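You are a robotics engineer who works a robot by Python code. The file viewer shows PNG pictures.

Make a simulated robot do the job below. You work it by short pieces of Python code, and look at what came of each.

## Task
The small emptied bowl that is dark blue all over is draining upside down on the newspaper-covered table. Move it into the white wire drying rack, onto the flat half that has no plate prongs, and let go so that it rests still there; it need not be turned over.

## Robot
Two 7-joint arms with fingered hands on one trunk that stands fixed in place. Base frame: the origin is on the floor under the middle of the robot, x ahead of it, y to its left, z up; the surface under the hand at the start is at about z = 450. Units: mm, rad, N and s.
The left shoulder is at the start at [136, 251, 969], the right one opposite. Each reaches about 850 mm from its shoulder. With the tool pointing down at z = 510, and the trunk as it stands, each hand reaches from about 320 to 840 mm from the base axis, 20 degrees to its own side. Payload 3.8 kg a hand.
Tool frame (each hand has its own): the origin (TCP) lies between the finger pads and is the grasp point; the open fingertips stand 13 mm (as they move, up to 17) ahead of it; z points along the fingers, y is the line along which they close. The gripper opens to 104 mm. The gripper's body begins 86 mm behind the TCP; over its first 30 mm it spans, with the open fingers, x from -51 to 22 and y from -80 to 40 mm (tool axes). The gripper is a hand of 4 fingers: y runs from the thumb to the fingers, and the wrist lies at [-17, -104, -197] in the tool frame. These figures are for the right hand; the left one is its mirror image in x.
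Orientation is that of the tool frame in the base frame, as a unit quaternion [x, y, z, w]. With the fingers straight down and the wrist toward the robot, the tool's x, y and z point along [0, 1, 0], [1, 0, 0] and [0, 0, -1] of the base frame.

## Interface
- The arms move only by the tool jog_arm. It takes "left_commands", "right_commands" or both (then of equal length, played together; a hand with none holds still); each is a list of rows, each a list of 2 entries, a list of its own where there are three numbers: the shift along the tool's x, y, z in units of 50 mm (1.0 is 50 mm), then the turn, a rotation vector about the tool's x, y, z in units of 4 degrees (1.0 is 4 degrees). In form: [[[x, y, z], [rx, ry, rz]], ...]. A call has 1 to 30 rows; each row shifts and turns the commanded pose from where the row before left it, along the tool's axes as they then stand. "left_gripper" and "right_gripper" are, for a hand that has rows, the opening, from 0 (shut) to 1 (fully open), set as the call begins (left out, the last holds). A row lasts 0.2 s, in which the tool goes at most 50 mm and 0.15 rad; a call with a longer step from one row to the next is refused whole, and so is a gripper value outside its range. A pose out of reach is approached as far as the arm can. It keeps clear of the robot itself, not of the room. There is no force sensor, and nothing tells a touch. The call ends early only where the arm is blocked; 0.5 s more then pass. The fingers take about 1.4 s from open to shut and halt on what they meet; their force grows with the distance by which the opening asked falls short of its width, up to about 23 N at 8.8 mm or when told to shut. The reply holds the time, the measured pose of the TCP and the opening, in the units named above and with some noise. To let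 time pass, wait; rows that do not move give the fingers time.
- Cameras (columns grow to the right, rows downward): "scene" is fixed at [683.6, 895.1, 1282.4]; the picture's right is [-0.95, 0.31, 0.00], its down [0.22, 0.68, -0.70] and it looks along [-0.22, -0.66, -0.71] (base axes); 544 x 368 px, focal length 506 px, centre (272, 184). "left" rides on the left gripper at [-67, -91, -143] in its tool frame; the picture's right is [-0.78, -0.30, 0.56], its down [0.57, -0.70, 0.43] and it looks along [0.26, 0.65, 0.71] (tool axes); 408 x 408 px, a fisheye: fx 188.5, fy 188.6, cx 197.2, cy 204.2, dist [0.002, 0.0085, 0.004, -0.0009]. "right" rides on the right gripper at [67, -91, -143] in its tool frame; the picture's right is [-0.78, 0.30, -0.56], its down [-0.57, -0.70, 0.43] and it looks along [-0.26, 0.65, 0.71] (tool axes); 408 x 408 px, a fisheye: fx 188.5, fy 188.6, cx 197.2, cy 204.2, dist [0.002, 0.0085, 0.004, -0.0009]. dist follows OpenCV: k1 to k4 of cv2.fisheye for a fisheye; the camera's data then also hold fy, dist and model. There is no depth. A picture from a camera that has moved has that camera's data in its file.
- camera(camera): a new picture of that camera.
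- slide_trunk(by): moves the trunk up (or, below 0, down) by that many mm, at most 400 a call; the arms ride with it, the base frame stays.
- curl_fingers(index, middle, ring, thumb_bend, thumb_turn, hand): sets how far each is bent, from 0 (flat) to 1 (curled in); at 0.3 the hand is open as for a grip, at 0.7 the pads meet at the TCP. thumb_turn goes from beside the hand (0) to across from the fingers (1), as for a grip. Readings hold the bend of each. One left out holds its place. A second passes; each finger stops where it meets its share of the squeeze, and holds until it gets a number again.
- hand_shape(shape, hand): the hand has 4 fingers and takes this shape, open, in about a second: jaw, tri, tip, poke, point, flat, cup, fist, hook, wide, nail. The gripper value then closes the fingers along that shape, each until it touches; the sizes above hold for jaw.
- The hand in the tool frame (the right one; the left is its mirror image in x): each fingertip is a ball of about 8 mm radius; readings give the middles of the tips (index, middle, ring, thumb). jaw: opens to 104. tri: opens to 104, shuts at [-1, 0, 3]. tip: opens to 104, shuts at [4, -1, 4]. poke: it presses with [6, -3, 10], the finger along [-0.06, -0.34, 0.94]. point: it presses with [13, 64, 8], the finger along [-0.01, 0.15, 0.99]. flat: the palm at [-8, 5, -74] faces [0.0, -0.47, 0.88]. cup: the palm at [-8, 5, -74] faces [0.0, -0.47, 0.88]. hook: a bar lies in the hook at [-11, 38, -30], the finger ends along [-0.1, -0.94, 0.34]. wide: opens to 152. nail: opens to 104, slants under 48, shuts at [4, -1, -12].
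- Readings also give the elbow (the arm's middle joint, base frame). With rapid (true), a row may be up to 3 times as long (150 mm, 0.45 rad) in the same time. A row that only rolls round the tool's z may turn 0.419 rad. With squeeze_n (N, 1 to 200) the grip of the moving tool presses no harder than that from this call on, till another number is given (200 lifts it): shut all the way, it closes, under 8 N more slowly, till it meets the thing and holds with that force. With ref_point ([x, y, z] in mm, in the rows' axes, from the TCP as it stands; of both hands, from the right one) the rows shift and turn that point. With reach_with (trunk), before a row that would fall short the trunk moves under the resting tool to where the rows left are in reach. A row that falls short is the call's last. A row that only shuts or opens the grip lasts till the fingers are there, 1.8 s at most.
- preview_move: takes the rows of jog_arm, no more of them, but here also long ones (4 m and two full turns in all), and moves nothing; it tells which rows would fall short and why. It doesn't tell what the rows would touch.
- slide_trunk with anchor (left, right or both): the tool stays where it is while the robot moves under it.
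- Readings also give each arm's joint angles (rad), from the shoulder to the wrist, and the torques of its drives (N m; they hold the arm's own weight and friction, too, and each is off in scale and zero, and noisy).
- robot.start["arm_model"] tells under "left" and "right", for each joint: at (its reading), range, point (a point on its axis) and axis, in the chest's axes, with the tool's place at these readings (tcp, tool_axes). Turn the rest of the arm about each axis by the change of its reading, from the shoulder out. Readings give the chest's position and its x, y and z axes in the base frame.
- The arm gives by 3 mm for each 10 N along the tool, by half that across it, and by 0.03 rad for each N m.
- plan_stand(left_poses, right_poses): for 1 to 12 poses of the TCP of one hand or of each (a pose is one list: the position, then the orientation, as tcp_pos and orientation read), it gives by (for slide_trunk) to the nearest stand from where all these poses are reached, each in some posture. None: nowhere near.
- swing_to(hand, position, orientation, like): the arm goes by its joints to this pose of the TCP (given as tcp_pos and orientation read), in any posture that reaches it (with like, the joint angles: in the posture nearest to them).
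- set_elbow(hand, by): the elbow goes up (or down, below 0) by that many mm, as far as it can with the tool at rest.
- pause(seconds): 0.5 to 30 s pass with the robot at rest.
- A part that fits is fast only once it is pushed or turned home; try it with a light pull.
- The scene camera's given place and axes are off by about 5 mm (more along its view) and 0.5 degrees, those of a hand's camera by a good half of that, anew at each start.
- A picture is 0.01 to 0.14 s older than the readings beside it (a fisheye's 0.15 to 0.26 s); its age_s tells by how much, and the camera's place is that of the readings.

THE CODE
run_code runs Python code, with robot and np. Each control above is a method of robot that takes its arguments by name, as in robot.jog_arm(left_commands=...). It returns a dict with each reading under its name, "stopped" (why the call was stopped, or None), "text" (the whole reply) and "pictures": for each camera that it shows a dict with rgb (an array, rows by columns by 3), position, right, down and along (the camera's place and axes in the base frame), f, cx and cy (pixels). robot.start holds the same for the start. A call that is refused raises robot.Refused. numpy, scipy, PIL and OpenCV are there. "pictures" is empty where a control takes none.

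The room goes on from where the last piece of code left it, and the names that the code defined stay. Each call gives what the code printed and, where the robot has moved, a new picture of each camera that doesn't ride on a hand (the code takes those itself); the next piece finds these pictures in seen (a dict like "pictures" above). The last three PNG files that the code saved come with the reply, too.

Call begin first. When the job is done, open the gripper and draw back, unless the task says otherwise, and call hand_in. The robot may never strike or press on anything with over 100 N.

Request:
begin()

```text
The code runs in /workdir/runs/start0.
time_s: 0.0
left_tcp_pos: [400.5, 443.0, 856.8]
left_orientation: [0.707, 0.707, 0.0, -0.002]
left_grip_width: 103.7
left_shape: jaw
left_bend: [0.3, 0.3, 0.3, 0.3, 0.98]
left_fingertips: [[-11.8, 59.0, 3.2], [10.6, 60.0, 4.0], [34.9, 59.7, 0.3], [0.0, -60.5, 1.7]]
left_joint angles: [-0.007, 1.07, 1.061, 2.423, 1.408, -1.798, 0.403]
left_joint torques: [3.08, 11.63, 5.65, -0.29, -0.37, 0.75, 0.04]
left_elbow: [108.8, 547.3, 836.3]
right_tcp_pos: [595.2, 50.7, 778.2]
right_orientation: [0.707, 0.707, -0.001, 0.0]
right_grip_width: 103.7
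right_shape: jaw
right_bend: [0.3, 0.3, 0.3, 0.3, 0.98]
right_fingertips: [[12.2, 59.4, 2.5], [-11.0, 59.9, 3.9], [-34.8, 59.3, -0.1], [0.0, -59.5, 1.5]]
right_joint angles: [1.881, 0.138, -1.539, 1.719, -2.22, 1.602, -1.58]
right_joint torques: [15.57, -1.6, 6.76, 1.54, -0.78, 0.27, 0.01]
right_elbow: [458.7, -266.8, 968.2]
trunk travel left (down, up): [-125.0, 631.0]
chest position: [120.1, 0.6, 974.5]
chest axes: [[0.9494, -0.0007, -0.3139], [0.0002, 1.0, -0.0015], [0.3139, 0.0014, 0.9494]]
at 0 s; pictures: scene
```

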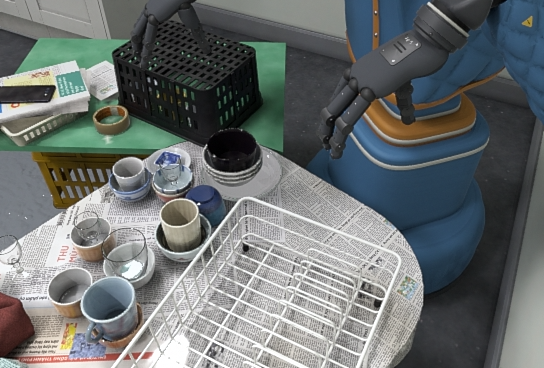

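```python
from PIL import Image
import numpy as np, json
print(robot.start.keys())
print(json.dumps(robot.start["arm_model"],default=str))
def save(p,name,scale=2,box=None):
    im=Image.fromarray(p['rgb'])
    if box: im=im.crop(box)
    im=im.resize((int(im.width*scale),int(im.height*scale)),Image.LANCZOS); im.save(name)
P={}
for c in ['scene','left','right']:
    r=robot.camera(camera=c); P[c]=r['pictures'][c]
    print(c,{k:v for k,v in P[c].items() if k!='rgb'})
    save(P[c],c+'.png',2.5)
```

```text
dict_keys(['stopped', 'text', 'time_s', 'left_tcp_pos', 'left_orientation', 'left_grip_width', 'left_shape', 'left_bend', 'left_fingertips', 'left_joint angles', 'left_joint torques', 'left_elbow', 'right_tcp_pos', 'right_orientation', 'right_grip_width', 'right_shape', 'right_bend', 'right_fingertips', 'right_joint angles', 'right_joint torques', 'right_elbow', 'trunk travel left (down, up)', 'chest position', 'chest axes', 'pictures', 'arm_model'])
{"left": {"at": [-0.00663, 1.06901, 1.06151, 2.42234, 1.40918, -1.79682, 0.403], "range": [[-1.15192, 2.96706], [-0.40143, 2.56563], [-2.56563, 2.56563], [0.03491, 2.51327], [-2.86234, 2.86234], [-2.00713, 2.00713], [-3.00197, 3.00197]], "point": [[15.4, 180.2, 0.3], [15.4, 249.2, 0.4], [15.2, 334.0, -46.0], [29.4, 544.5, -131.7], [71.0, 534.3, -41.6], [136.5, 456.6, 133.4], [181.8, 456.7, 102.2]], "axis": [[0.0005, -1.0, -0.0014], [1.0, 0.0005, -0.0023], [0.0015, -0.8774, 0.4797], [0.8722, -0.2335, -0.4298], [-0.3234, 0.384, -0.8648], [-0.2218, -0.9193, -0.3252], [-0.824, -0.0016, 0.5666]], "slides": [false, false, false, false, false, false, false], "tcp": [297.8, 440.2, -20.0], "tool_axes": [[-0.0004, 1.0, 0.0022], [0.9484, -0.0003, 0.3171], [0.3171, 0.0023, -0.9484]]}, "right": {"at": [1.88077, 0.13736, -1.53955, 1.7195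, -2.22076, 1.60186, -1.58005], "range": [[-1.15192, 2.96706], [-0.40143, 2.56563], [-2.56563, 2.56563], [0.03491, 2.51327], [-2.86234, 2.86234], [-2.00713, 2.00713], [-3.00197, 3.00197]], "point": [[15.6, -183.1, -0.3], [15.6, -252.1, -0.4], [106.7, -265.4, 29.2], [322.9, -267.0, 100.5], [349.0, -171.5, 112.3], [344.8, 30.8, 117.9], [390.1, 30.9, 86.7]], "axis": [[0.0005, -1.0, -0.0014], [0.3092, 0.0015, -0.951], [0.9421, -0.1369, 0.3061], [-0.3131, -0.0324, 0.9492], [-0.0209, 0.9994, 0.0272], [-0.5665, 0.0106, -0.824], [0.8241, 0.0015, -0.5665]], "slides": [false, false, false, false, false, false, false], "tcp": [506.2, 48.0, -35.4], "tool_axes": [[-0.0005, 1.0, 0.002], [0.9484, -0.0002, 0.3172], [0.3172, 0.002, -0.9484]]}}
scene {'position': array([ 683.6,  895.1, 1282.4]), 'right': array([-0.9492,  0.3147,  0.    ]), 'down': array([ 0.2249,  0.6783, -0.6995]), 'along': array([-0.2201, -0.664 , -0.7146]), 'f': 505.5, 'cx': 272.0, 'cy': 184.0, 'age_s': 0.067}
left {'position': array([311.3, 376.3, 999.7]), 'right': array([-0.2974, -0.7763, -0.5558]), 'down': array([-0.7009,  0.5728, -0.425 ]), 'along': array([ 0.6483,  0.2631, -0.7145]), 'f': 188.5, 'cx': 197.2, 'cy': 204.2, 'fy': 188.6, 'dist': array([ 0.002 ,  0.0085,  0.004 , -0.0009]), 'model': 'fisheye', 'age_s': 0.236}
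right {'position': array([502. , 117.8, 921. ]), 'right': array([ 0.2971, -0.7754,  0.5574]), 'down': array([-0.7019, -0.573 , -0.4231]), 'along': array([ 0.6474, -0.2655, -0.7144]), 'f': 188.5, 'cx': 197.2, 'cy': 204.2, 'fy': 188.6, 'dist': array([ 0.002 ,  0.0085,  0.004 , -0.0009]), 'model': 'fisheye', 'age_s': 0.232}
at 0 s; pictures: scene.png, left.png, right.png
```

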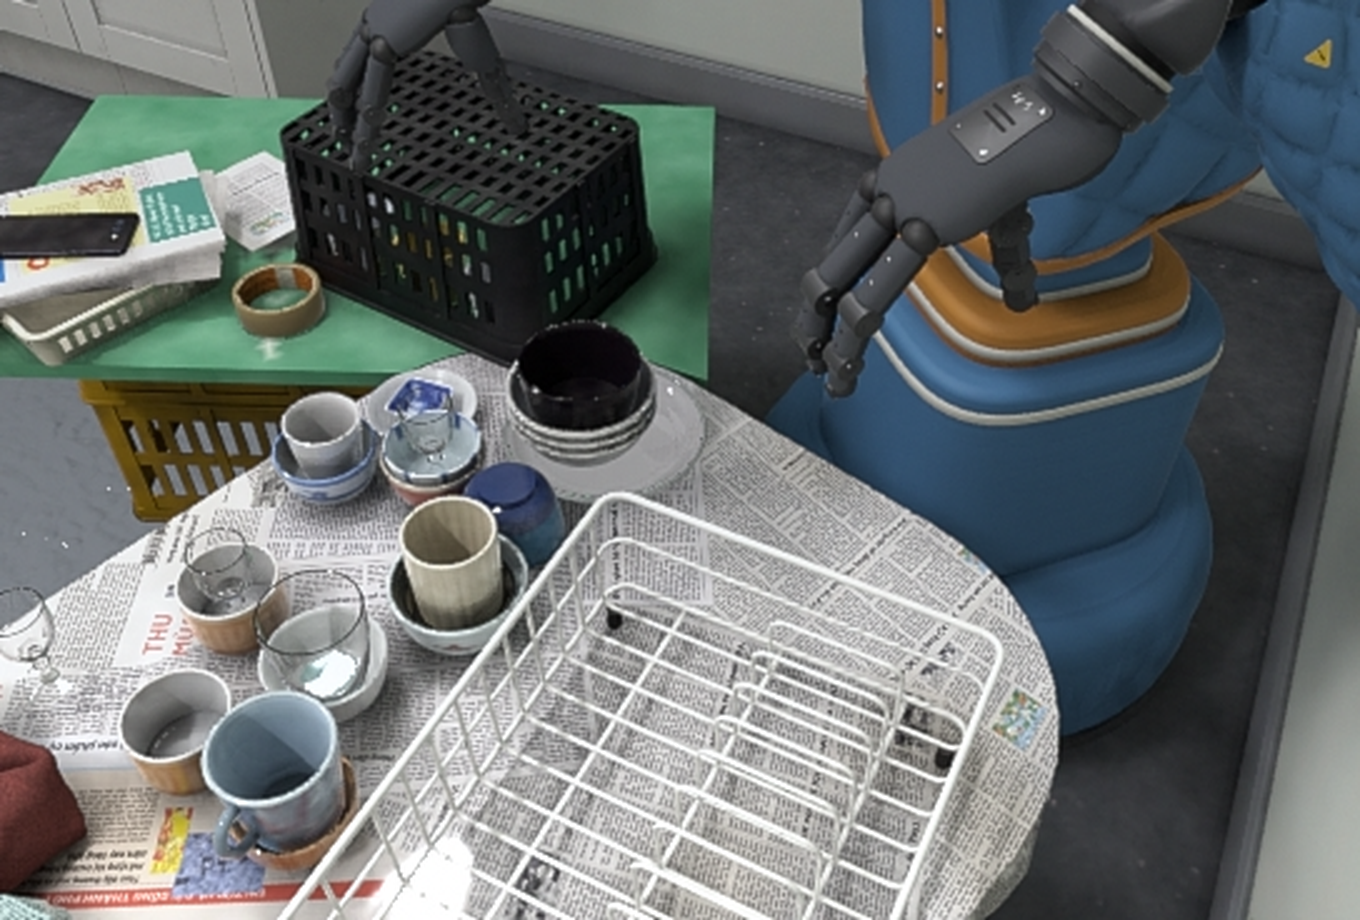

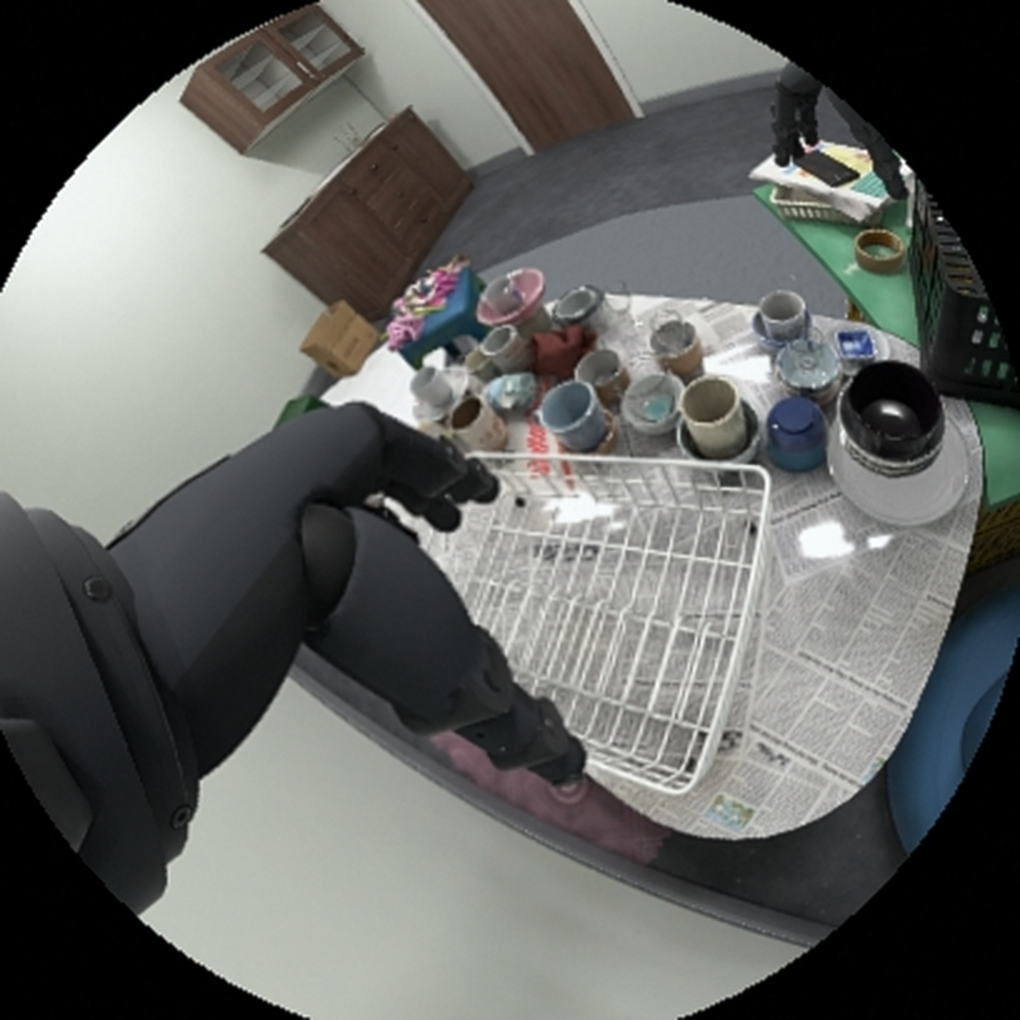

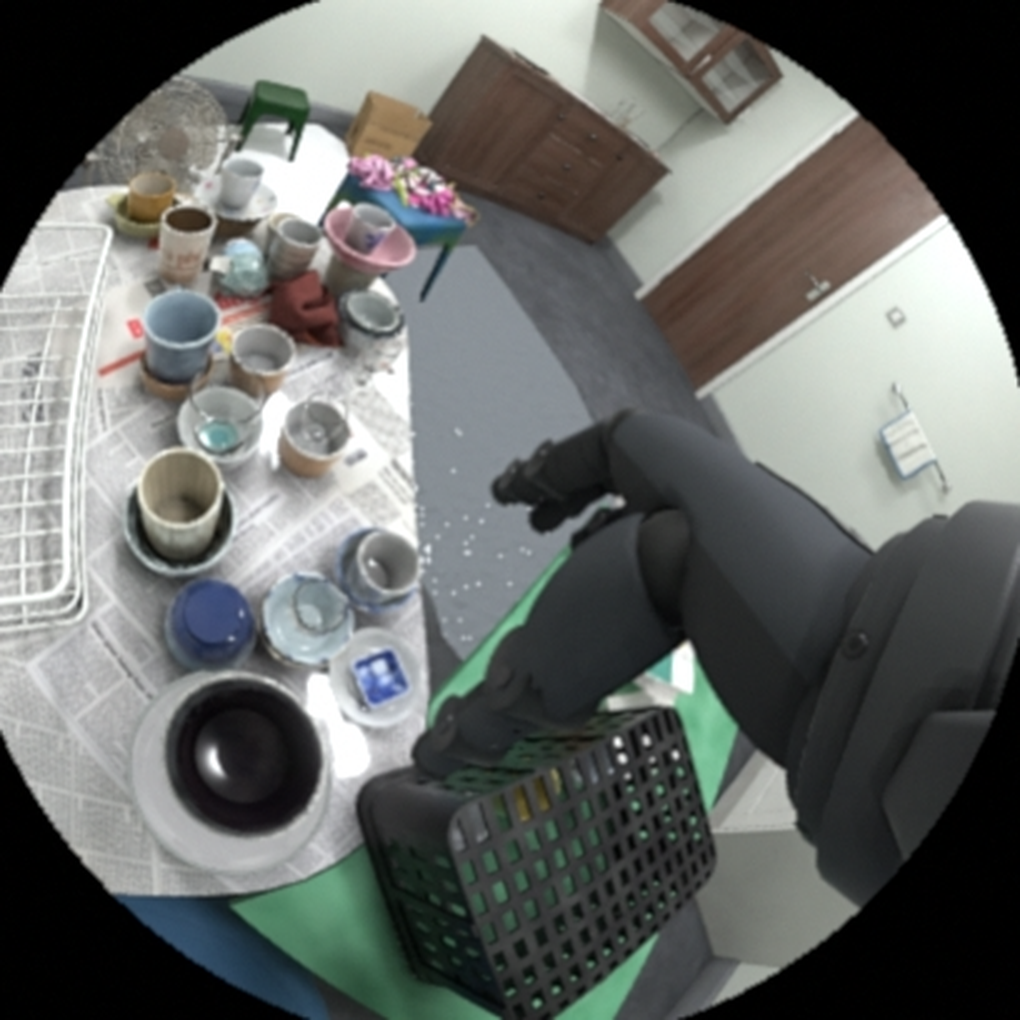

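```python
import cv2
from scipy.spatial.transform import Rotation as Rot
def ray(p,u,v):
    x=(u-p['cx'])/p['f']; y=(v-p['cy'])/p.get('fy',p['f'])
    if p.get('model')=='fisheye':
        td=np.hypot(x,y); k=p['dist']; t=td
        for i in range(20):
            t=td/(1+k[0]*t**2+k[1]*t**4+k[2]*t**6+k[3]*t**8)
        s=np.sin(t)/max(td,1e-9); d=np.array([x*s,y*s,np.cos(t)])
    else: d=np.array([x,y,1.])
    d=d[0]*p['right']+d[1]*p['down']+d[2]*p['along']
    return np.array(p['position']),d/np.linalg.norm(d)
def proj(p,X):
    X=np.asarray(X,float)-p['position']
    x=X@p['right'];y=X@p['down'];z=X@p['along']
    if p.get('model')=='fisheye':
        r=np.hypot(x,y); t=np.arctan2(r,z);k=p['dist']
        td=t*(1+k[0]*t**2+k[1]*t**4+k[2]*t**6+k[3]*t**8)
        s=td/np.maximum(r,1e-9)
        return np.stack([p['cx']+p['f']*x*s,p['cy']+p['fy']*y*s],-1)
    return np.stack([p['cx']+p['f']*x/z,p['cy']+p['f']*y/z],-1)
def onz(p,u,v,z):
    o,d=ray(p,u,v); return o+d*(z-o[2])/d[2]
def tri(obs):
    A=np.zeros((3,3));b=np.zeros(3);L=[]
    for p,u,v in obs:
        o,d=ray(p,u,v);M=np.eye(3)-np.outer(d,d);A+=M;b+=M@o;L.append((o,M))
    X=np.linalg.solve(A,b)
    return X.round(1),[round(float(np.linalg.norm(M@(X-o))),1) for o,M in L]
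def ortho(p,z,x0,x1,y0,y1,s=2,name=None,grid=50):
    # image up = +x, left=+y
    xs=x1-np.arange(int((x1-x0)*s))/s; ys=y1-np.arange(int((y1-y0)*s))/s
    XX,YY=np.meshgrid(xs,ys,indexing='ij')
    uv=proj(p,np.stack([XX,YY,np.full_like(XX,z)],-1)).astype(np.float32)
    im=cv2.remap(p['rgb'],uv[...,0],uv[...,1],cv2.INTER_CUBIC)
    im=np.ascontiguousarray(im)
    if grid:
        for x in range(int(np.ceil(x0/grid))*grid,int(x1),grid):
            r=int((x1-x)*s); cv2.line(im,(0,r),(12,r),(255,0,0),1); cv2.putText(im,str(x),(14,r+4),0,0.4,(255,0,0),1)
            for y in range(int(np.ceil(y0/grid))*grid,int(y1),grid):
                c=int((y1-y)*s); cv2.drawMarker(im,(c,r),(255,0,0),cv2.MARKER_CROSS,6,1)
        for y in range(int(np.ceil(y0/grid))*grid,int(y1),grid):
            c=int((y1-y)*s); cv2.putText(im,str(y),(c-12,12),0,0.4,(255,0,0),1)
    if name: Image.fromarray(im).save(name)
    return im
def crop(p,u,v,h,s,name=None):
    im=Image.fromarray(p['rgb']).crop((u-h,v-h,u+h,v+h)).resize((2*h*s,2*h*s),Image.BICUBIC)
    if name: im.save(name)
    return np.array(im)
print(tri([(P['scene'],505/2.5,485/2.5),(P['left'],797/2.5,418/2.5),(P['right'],212/2.5,615/2.5)]))
print('rack corner',tri([(P['scene'],615/2.5,495/2.5),(P['left'],762/2.5,470/2.5),(P['right'],62/2.5,594/2.5)]))
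Image.fromarray(np.hstack([crop(P['scene'],205,205,40,7),crop(P['left'],318,173,40,7),crop(P['right'],84,249,40,7)])).save('c.png')
ortho(P['right'],450,300,900,-100,600,1.6,'o1.png'); ortho(P['left'],450,250,900,0,750,1.5,'o2.png');
```

```text
(array([591.7, 157.9, 506.6]), [2.8, 2.9, 2.0])
rack corner (array([524.5, 254.7, 572.8]), [0.9, 4.1, 3.8])
at 0 s; pictures: c.png, o1.png, o2.png
```

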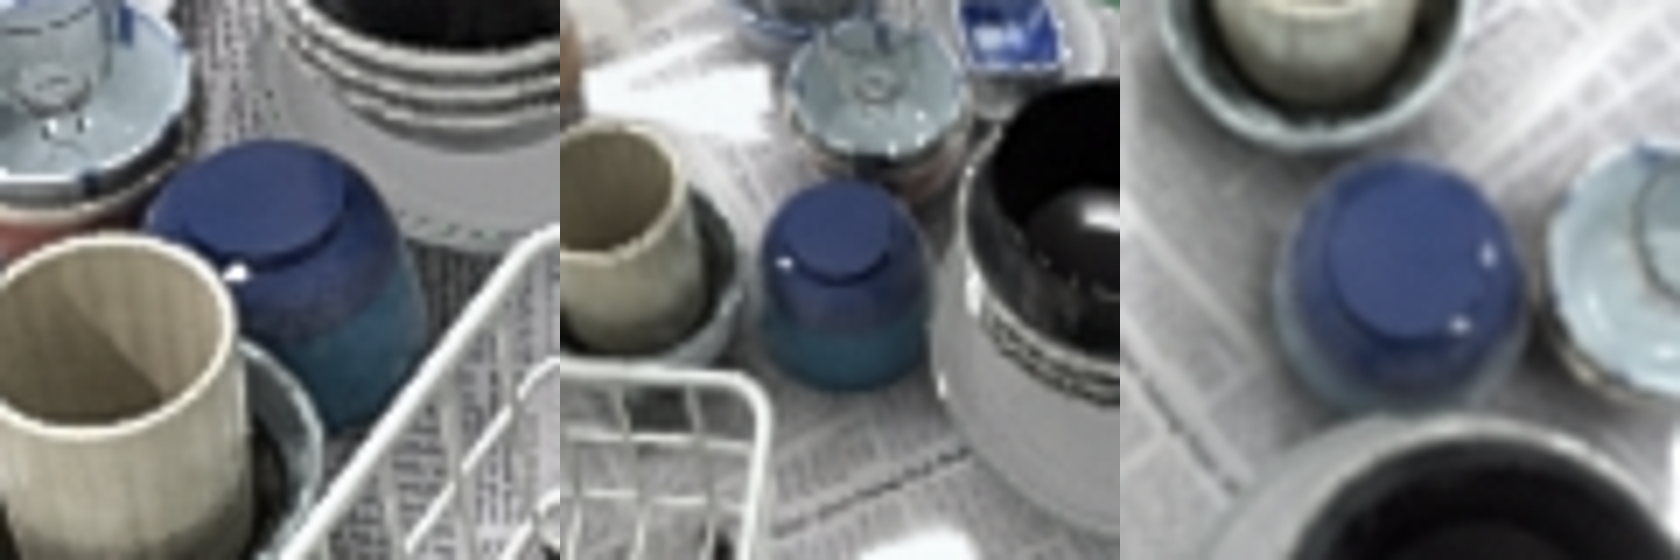

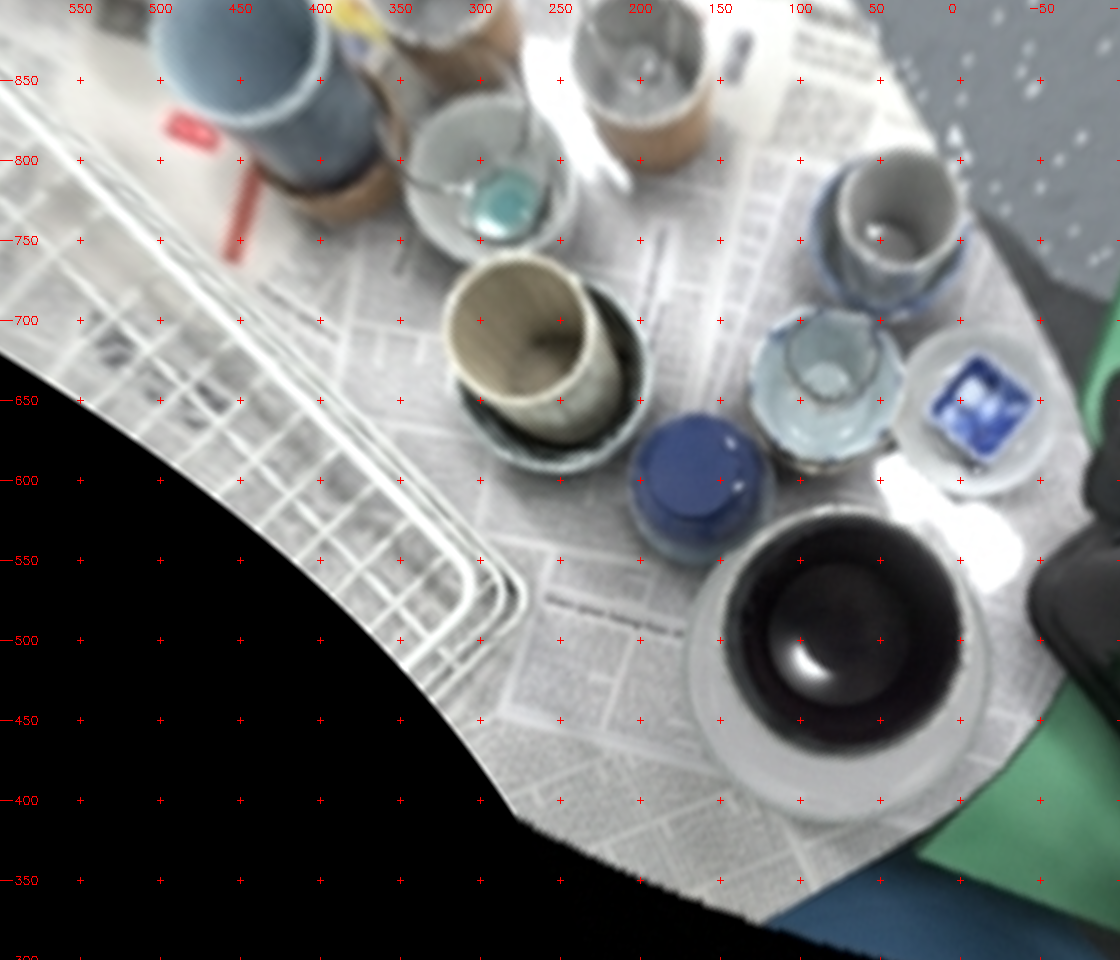

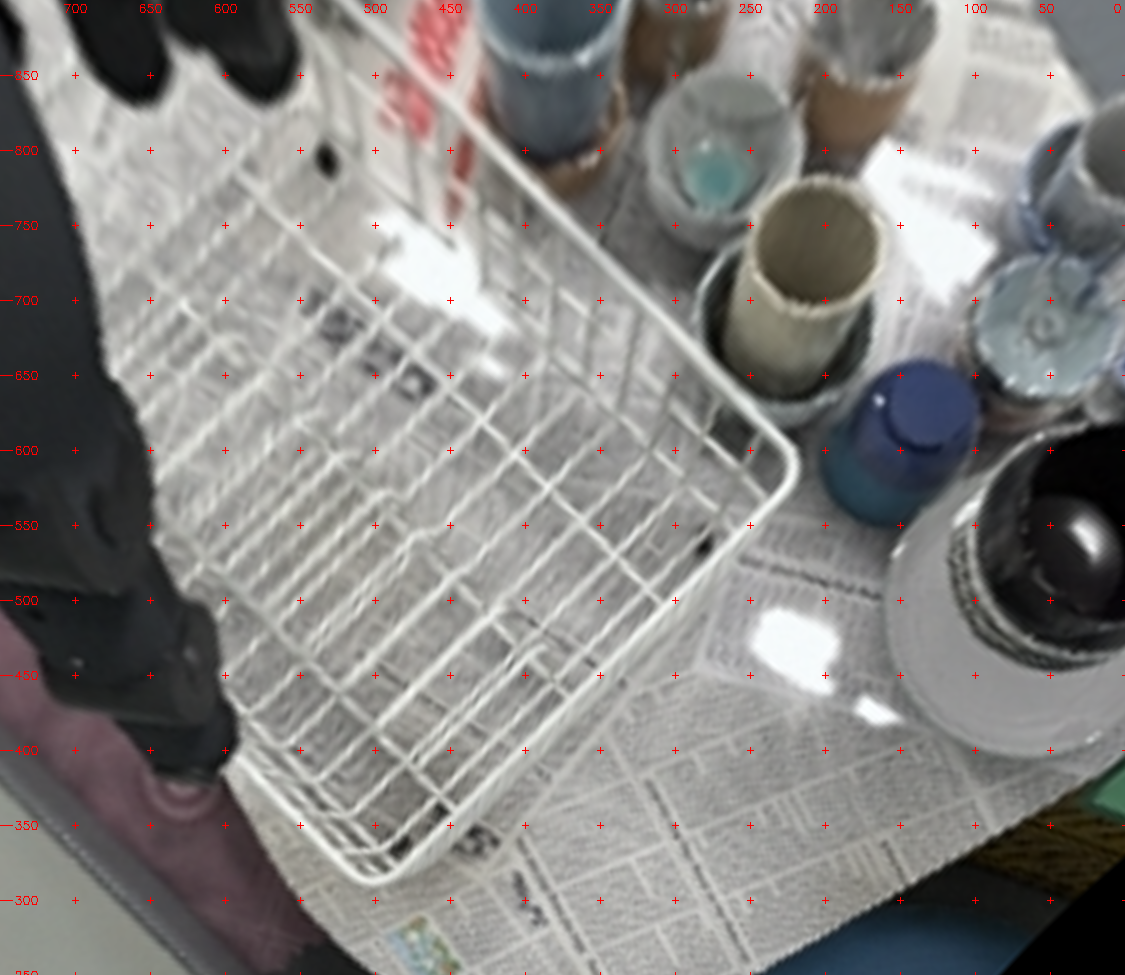

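```python
S={'r':robot.start}
def upd(r):
    S['r']=r
    if r.get('stopped'): print('STOPPED',r['stopped'])
    return r
def pose(h):
    r=S['r']; return np.array(r[h+'_tcp_pos'],float),Rot.from_quat(r[h+'_orientation'])
R0=Rot.from_matrix(np.array([[0,1,0],[1,0,0],[0,0,-1.]]).T)
def Rdown(yaw=0,tilt=0,roll=0):
    return Rot.from_euler('z',yaw,degrees=True)*R0*Rot.from_euler('xy',[tilt,roll],degrees=True)
def rows_to(h,p1,R1,step=25,astep=0.1,start=None):
    p0,Ra=start if start else pose(h)
    p1=np.array(p1,float)
    if R1 is None: R1=Ra
    rv=(Ra.inv()*R1).as_rotvec()
    n=int(max(1,np.ceil(np.linalg.norm(p1-p0)/step),np.ceil(np.linalg.norm(rv)/astep)))
    rows=[];Rc=Ra
    for i in range(n):
        d=Rc.inv().apply((p1-p0)/n)
        rows.append([(d/50).tolist(),(np.degrees(rv/n)/4).tolist()])
        Rc=Rc*Rot.from_rotvec(rv/n)
    return rows
def show(h):
    r=S['r'];p,R=pose(h)
    e=(R*R0.inv()).as_euler('zyx',degrees=True)
    print(h,'pos',p,'ypr',e.round(1),'w',r[h+'_grip_width'],'elbow',r[h+'_elbow'],'t',r['time_s'])
def move(h,p1,R1=None,step=25,astep=0.1,grip=None,**kw):
    rows=rows_to(h,p1,R1,step,astep)
    while rows:
        a={h+'_commands':rows[:30]}; rows=rows[30:]
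        if grip is not None: a[h+'_gripper']=grip
        r=upd(robot.jog_arm(**a,**kw))
        if r['stopped']: print(r['text']); break
    show(h); return r
def prev(h,p1,R1=None,start=None):
    r=robot.preview_move(**{h+'_commands':rows_to(h,p1,R1,40,0.14,start)}); print(r['text']); return r
def cam(c):
    r=robot.camera(camera=c); return r['pictures'][c]
V=dict(P)
r=upd(robot.hand_shape(shape='tri',hand='left')); print(r['text'])
prev('right',[660,80,690],Rdown(0))
prev('left',[592,158,700],Rdown(0))
print(robot.plan_stand(left_poses=[[592,158,470]+Rdown(-10).as_quat().tolist(),[620,440,490]+Rdown(45).as_quat().tolist()])['text'])
save(cam('left'),'left.png',2)
```

```text
time_s: 0.9
left_tcp_pos: [400.4, 443.3, 857.1]
left_orientation: [0.707, 0.707, -0.001, -0.001]
left_grip_width: 103.8
left_shape: tri
left_bend: [0.3, 0.3, 0.92, 0.3, 0.98]
left_fingertips: [[-11.8, 59.0, 3.2], [10.6, 60.0, 4.0], [30.0, -8.6, -47.4], [0.0, -60.5, 1.7]]
left_joint angles: [-0.007, 1.07, 1.061, 2.421, 1.41, -1.798, 0.403]
left_joint torques: [3.3, 11.98, 5.53, -0.32, -0.35, 0.76, 0.05]
left_elbow: [110.1, 546.0, 836.4]
right_tcp_pos: [595.4, 51.1, 778.2]
right_orientation: [0.707, 0.707, -0.001, 0.0]
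right_grip_width: 103.7
right_shape: jaw
right_bend: [0.3, 0.3, 0.3, 0.3, 0.98]
right_fingertips: [[12.2, 59.4, 2.5], [-11.0, 59.9, 3.9], [-34.8, 59.3, -0.1], [0.0, -59.5, 1.5]]
right_joint angles: [1.881, 0.136, -1.539, 1.717, -2.218, 1.602, -1.581]
right_joint torques: [16.13, -1.38, 6.86, 2.03, -0.72, 0.18, -0.03]
right_elbow: [458.8, -265.9, 968.6]
trunk travel left (down, up): [-125.0, 631.0]
chest position: [120.1, 0.6, 974.5]
chest axes: [[0.9494, -0.0004, -0.3139], [0.0, 1.0, -0.0015], [0.3139, 0.0015, 0.9494]]
every row is in reach
right fingertips at the last pose, as now bent (base frame): [[717.0, 91.0, 688.0], [718.0, 68.0, 687.0], [717.0, 44.0, 691.0], [598.0, 79.0, 690.0]]
every row is in reach
left fingertips at the last pose, as now bent (base frame): [[651.0, 145.0, 700.0], [652.0, 168.0, 699.0], [584.0, 187.0, 750.0], [532.0, 157.0, 701.0]]
by: 0.0
at 1 s; pictures: scene, left.png
```

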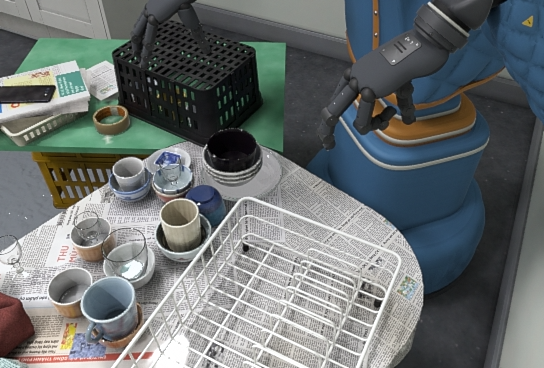

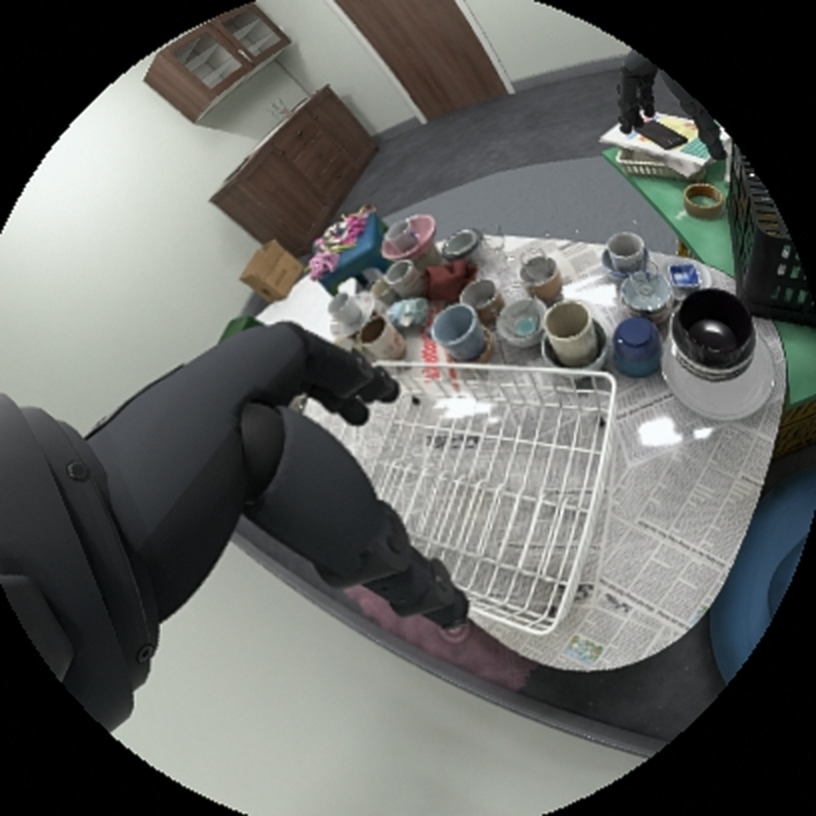

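```python
move('right',[660,100,690],Rdown(0)); V['r1']=cam('right'); save(V['r1'],'a.png',2.5)
move('right',[730,130,690],Rdown(20)); V['r2']=cam('right'); save(V['r2'],'b.png',2.5)
move('right',[600,140,690],Rdown(20)); V['r3']=cam('right'); save(V['r3'],'c.png',2.5)
```

```text
right pos [656.3 100.1 693.6] ypr [-0.1 -0.2 -0.1] w 103.6 elbow [453.8, -201.8, 926.2] t 3.1
right pos [730.  130.7 688.7] ypr [20.2  0.   0.2] w 103.6 elbow [439.7, -149.9, 920.4] t 5.0
right pos [600.5 139.6 688.2] ypr [19.7  0.1  0.1] w 103.6 elbow [454.5, -207.7, 916.7] t 7.3
at 7 s; pictures: scene, a.png, b.png, c.png
```

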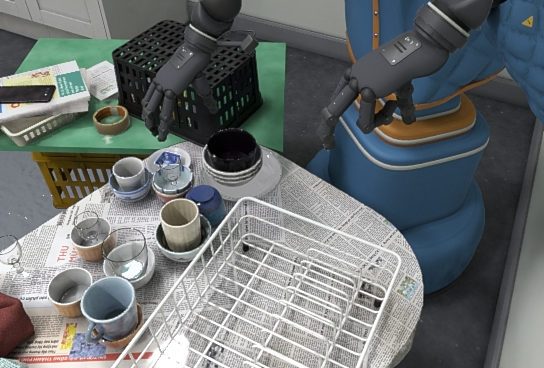

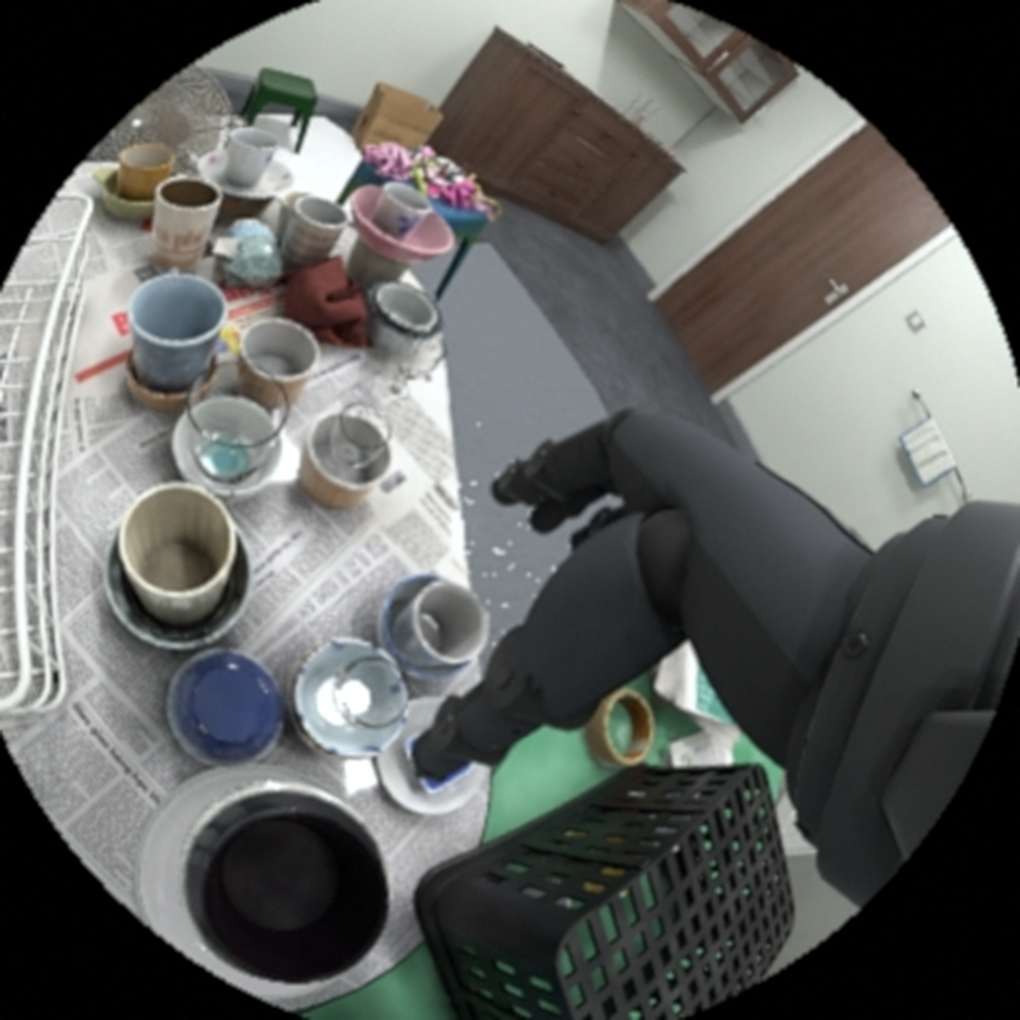

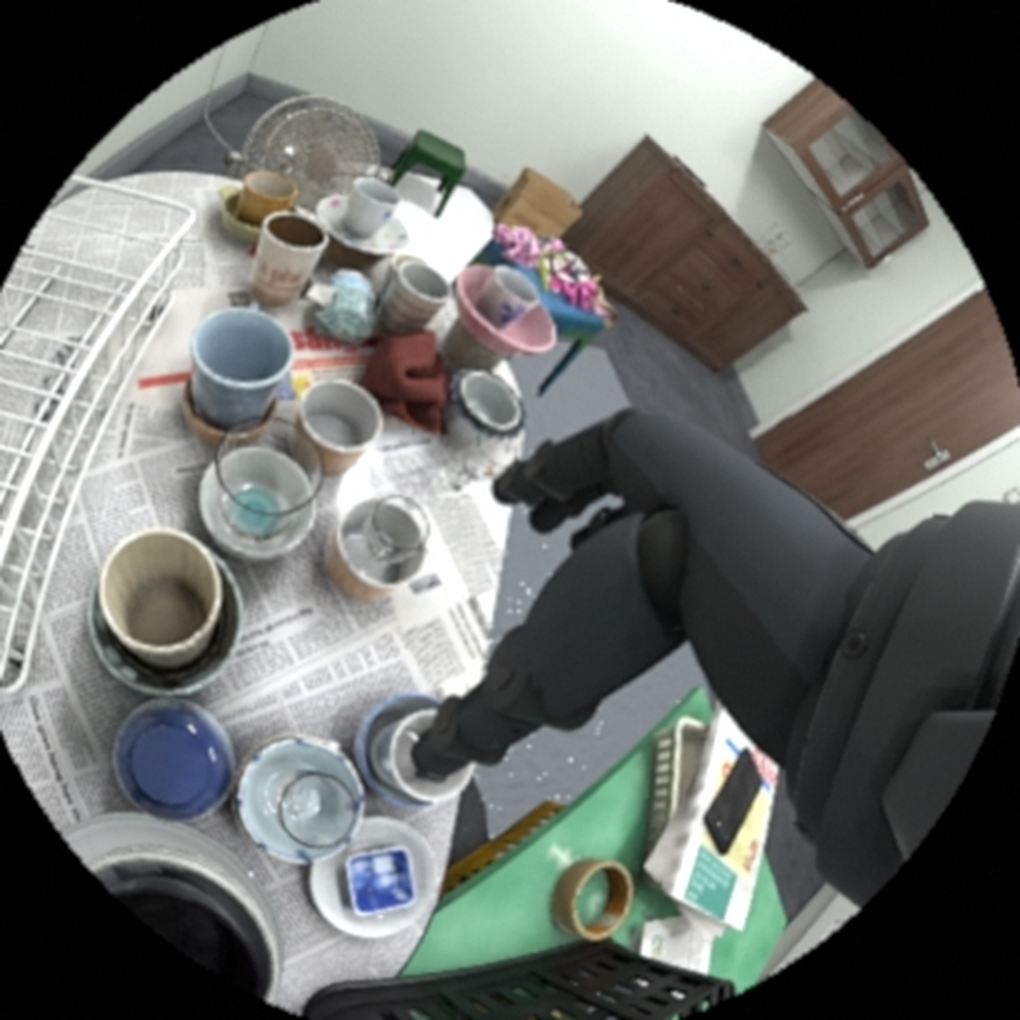

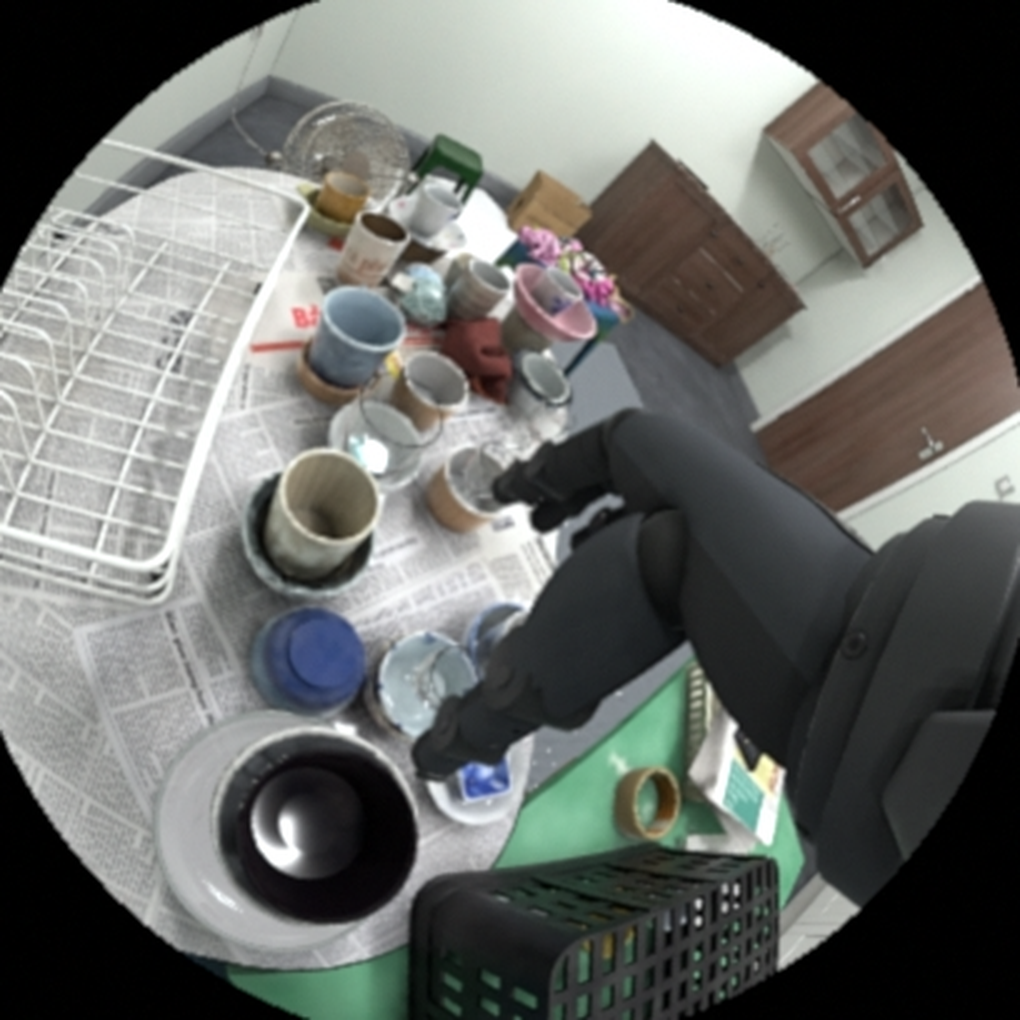

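```python
upd(robot.pause(seconds=0.6)); V['r3']=cam('right')
from scipy.ndimage import map_coordinates, gaussian_filter
from scipy.optimize import minimize
def circ(c,n=72,a0=0,a1=360):
    a=np.radians(np.linspace(a0,a1,n,endpoint=False)); return np.stack([c[0]+c[3]*np.cos(a),c[1]+c[3]*np.sin(a),np.full(n,c[2])],-1)
def overlay(p,cs,center,half=130,s=None,pts=None,size=600):
    uv=proj(p,center); d=np.linalg.norm(np.array(center)-p['position']); h=int(half/d*p['f']); 
    s=size/(2*h)
    M=np.array([[s,0,size/2-s*uv[0]],[0,s,size/2-s*uv[1]]])
    im=cv2.warpAffine(p['rgb'],M,(size,size),flags=cv2.INTER_CUBIC)
    for c in cs:
        q=proj(p,circ(c,48))@M[:,:2].T+M[:,2]
        for x,y in q: cv2.circle(im,(int(round(x)),int(round(y))),1,(255,0,0),-1)
    if pts is not None:
        for x,y in proj(p,np.array(pts))@M[:,:2].T+M[:,2]: cv2.circle(im,(int(round(x)),int(round(y))),3,(0,255,0),-1)
    return im
k=2.5
print('foot',tri([(V['right'],212/k,615/k),(V['r1'],224/k,704/k),(V['r2'],168/k,765/k),(V['r3'],320/k,654/k),(V['left'],797/k,418/k),(V['scene'],505/k,485/k)]))
print('beige',tri([(V['right'],180/k,486/k),(V['r1'],178/k,539/k),(V['r2'],160/k,587/k),(V['r3'],331/k,497/k),(V['left'],710/k,400/k),(V['scene'],450/k,532/k)]))
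print('beigebowl',tri([(V['right'],179/k,521/k),(V['r1'],179/k,574/k),(V['r2'],165/k,617/k),(V['r3'],309/k,531/k),(V['left'],718/k,434/k),(V['scene'],457/k,585/k)]))
print('lb',tri([(V['right'],308/k,618/k),(V['r1'],353/k,697/k),(V['r2'],301/k,800/k),(V['r3'],429/k,685/k),(V['left'],808/k,365/k),(V['scene'],432/k,446/k)]))
print('black',tri([(V['right'],245/k,759/k),(V['r1'],287/k,886/k),(V['r3'],318/k,826/k),(V['left'],892/k,404/k),(V['scene'],580/k,364/k)]))
print('plate',tri([(V['right'],231/k,770/k),(V['r3'],282/k,830/k),(V['left'],899/k,462/k),(V['scene'],600/k,430/k)]))
```

```text
foot (array([591. , 159.9, 508.2]), [0.7, 1.6, 1.3, 1.6, 3.6, 3.7])
beige (array([650.7, 238.6, 556.6]), [0.8, 2.0, 2.6, 1.0, 0.7, 0.3])
beigebowl (array([650.9, 239.3, 490.3]), [2.0, 2.5, 0.3, 1.6, 3.4, 3.4])
lb (array([642.3,  86.6, 501.7]), [0.8, 1.9, 1.3, 2.1, 0.7, 1.5])
black (array([504.3,  84.7, 553.3]), [4.3, 4.1, 6.3, 2.3, 4.1])
plate (array([485.1,  78. , 460.2]), [1.2, 3.4, 6.8, 6.9])
at 8 s; pictures: scene
```

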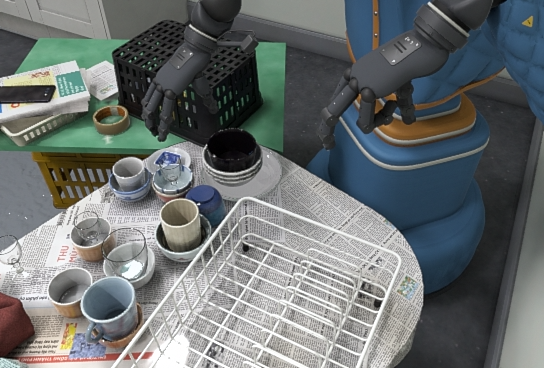

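```python
C=dict(foot=[591,160,508,23],rim=[591,160,450,43],mid=[591,160,478,41],beige=[651,239,557,33],bb=[651,239,490,53],lb=[642,86.5,502,41],black=[502,84,550,52],plate=[485,78,462,88])
ims=[overlay(V[n],C.values(),[590,160,490],half=140,size=640) for n in ['right','r1','r2','r3','left','scene']]
Image.fromarray(np.vstack([np.hstack(ims[:2]),np.hstack(ims[2:4])])).save('a.png')
Image.fromarray(np.hstack(ims[4:])).save('b.png')
```

```text
at 8 s; pictures: a.png, b.png
```

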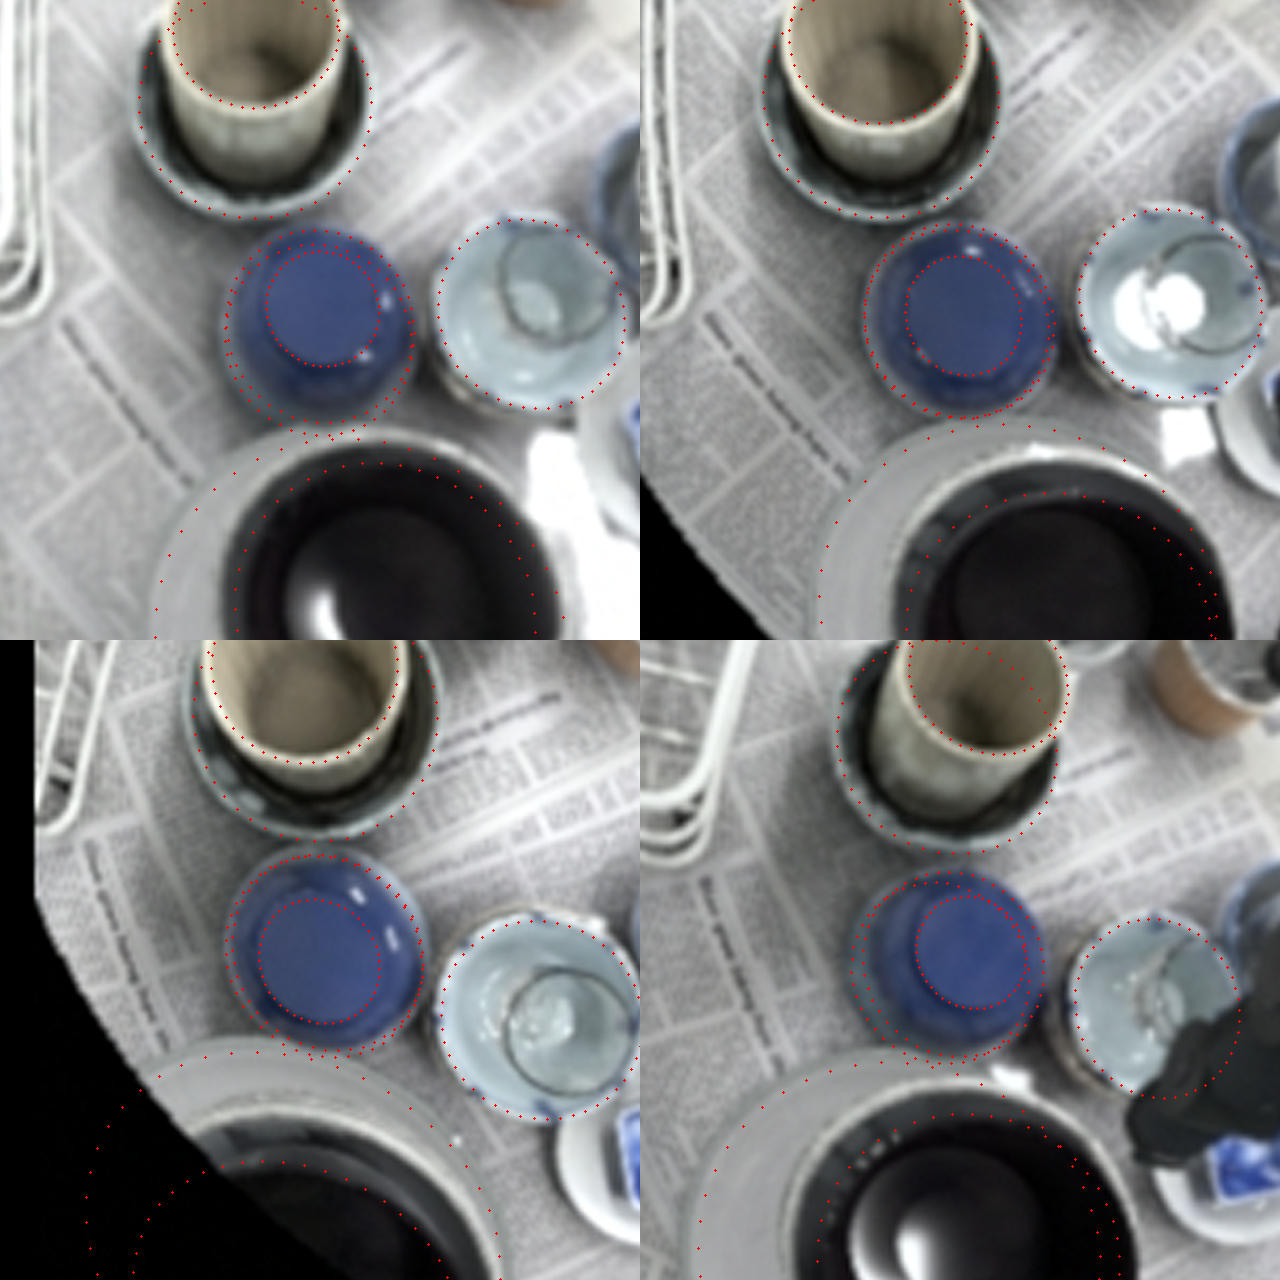

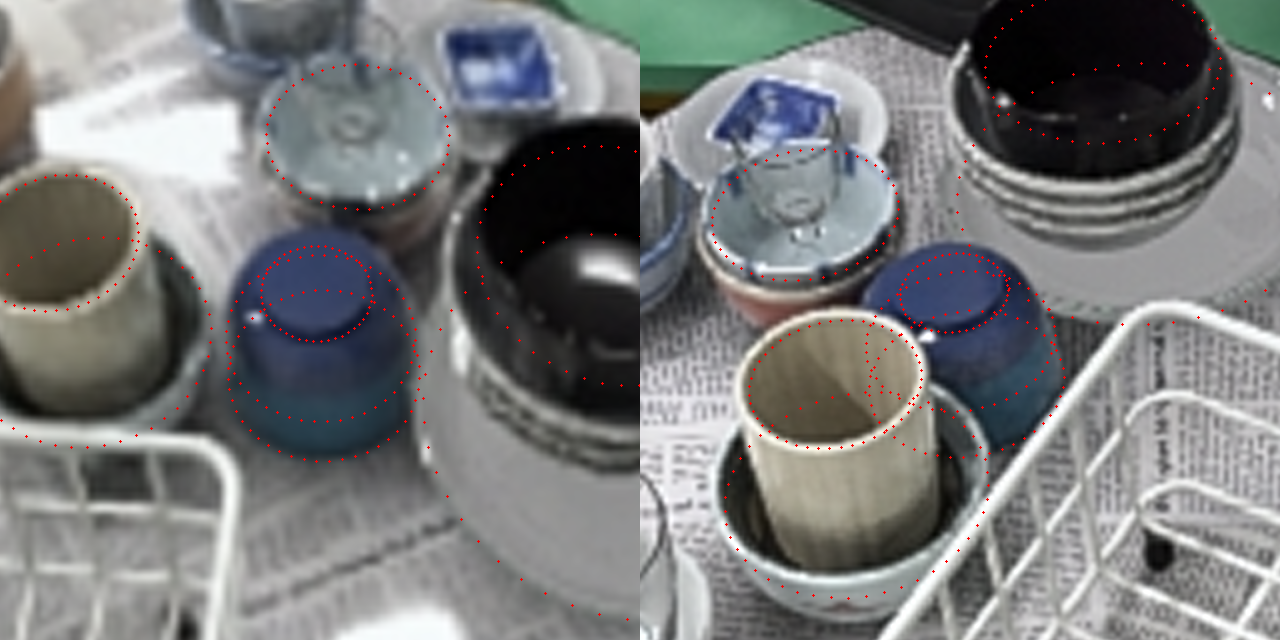

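```python
print('basket',tri([(V['scene'],520/k,222/k),(V['right'],455/k,830/k),(V['r1'],560/k,945/k)]))
prev('right',[680,-40,730],Rdown(70))
move('right',[680,-40,730],Rdown(70))
prev('left',[591,160,680],Rdown(-4))
```

```text
basket (array([519.8, -68.3, 604.9]), [2.2, 2.1, 3.7])
right hand would fall short: row 6, 7 (row 6: joint 7 at its end (1 is at the shoulder); short by 26.0 mm and 0.122 rad; another posture of the arm reaches the last pose; with reach_with the robot looks for a place from which the rows are in reach)
right fingertips at the last pose, as now bent (base frame): [[690.0, 18.0, 728.0], [712.0, 12.0, 727.0], [734.0, 3.0, 731.0], [661.0, -98.0, 730.0]]
right pos [659.3   9.4 716.9] ypr [56.2  0.3 -0. ] w 103.6 elbow [448.3, -336.0, 947.3] t 9.8
every row is in reach
left fingertips at the last pose, as now bent (base frame): [[650.0, 143.0, 681.0], [652.0, 165.0, 680.0], [586.0, 189.0, 737.0], [532.0, 163.0, 682.0]]
at 10 s; pictures: scene
```

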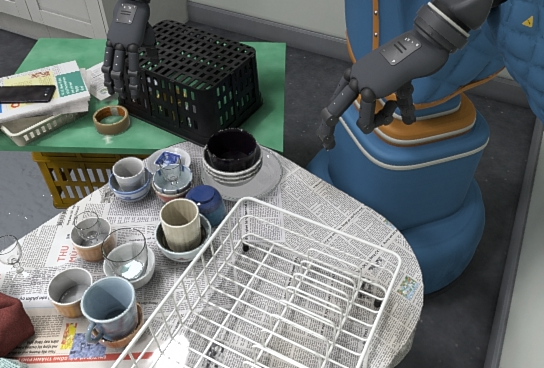

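```python
r=prev('right',[680,-70,720],Rdown(40))
if 'every row' in r['text']:
    move('right',[680,-70,720],Rdown(40))
    move('left',[591,160,680],Rdown(-4))
    upd(robot.pause(seconds=0.6)); show('left'); print(S['r']['left_joint angles'],S['r']['left_fingertips'])
    V['l1']=cam('left');V['r4']=cam('right')
    save(V['l1'],'a.png',2.5);save(V['r4'],'b.png',2.5);save(cam('scene'),'c.png',4,(130,0,400,280))
```

```text
every row is in reach
right fingertips at the last pose, as now bent (base frame): [[717.0, -23.0, 719.0], [733.0, -40.0, 718.0], [748.0, -59.0, 722.0], [634.0, -109.0, 721.0]]
right pos [678.  -70.9 720.8] ypr [39.9 -0.1  0.2] w 103.6 elbow [426.4, -391.2, 959.7] t 11.1
left pos [592.5 158.7 682.8] ypr [-3.7 -0.2  0.1] w 103.7 elbow [404.4, 420.9, 1042.5] t 15.4
left pos [592.5 158.8 682.7] ypr [-3.6 -0.2  0.1] w 103.7 elbow [404.4, 420.9, 1042.5] t 16.0
[-0.92, 2.524, 0.857, 2.075, 0.785, -0.96, 1.751] [[-11.8, 59.0, 3.2], [10.6, 60.0, 4.0], [30.6, -7.4, -53.5], [0.0, -60.5, 1.7]]
at 16 s; pictures: scene, a.png, b.png, c.png
```

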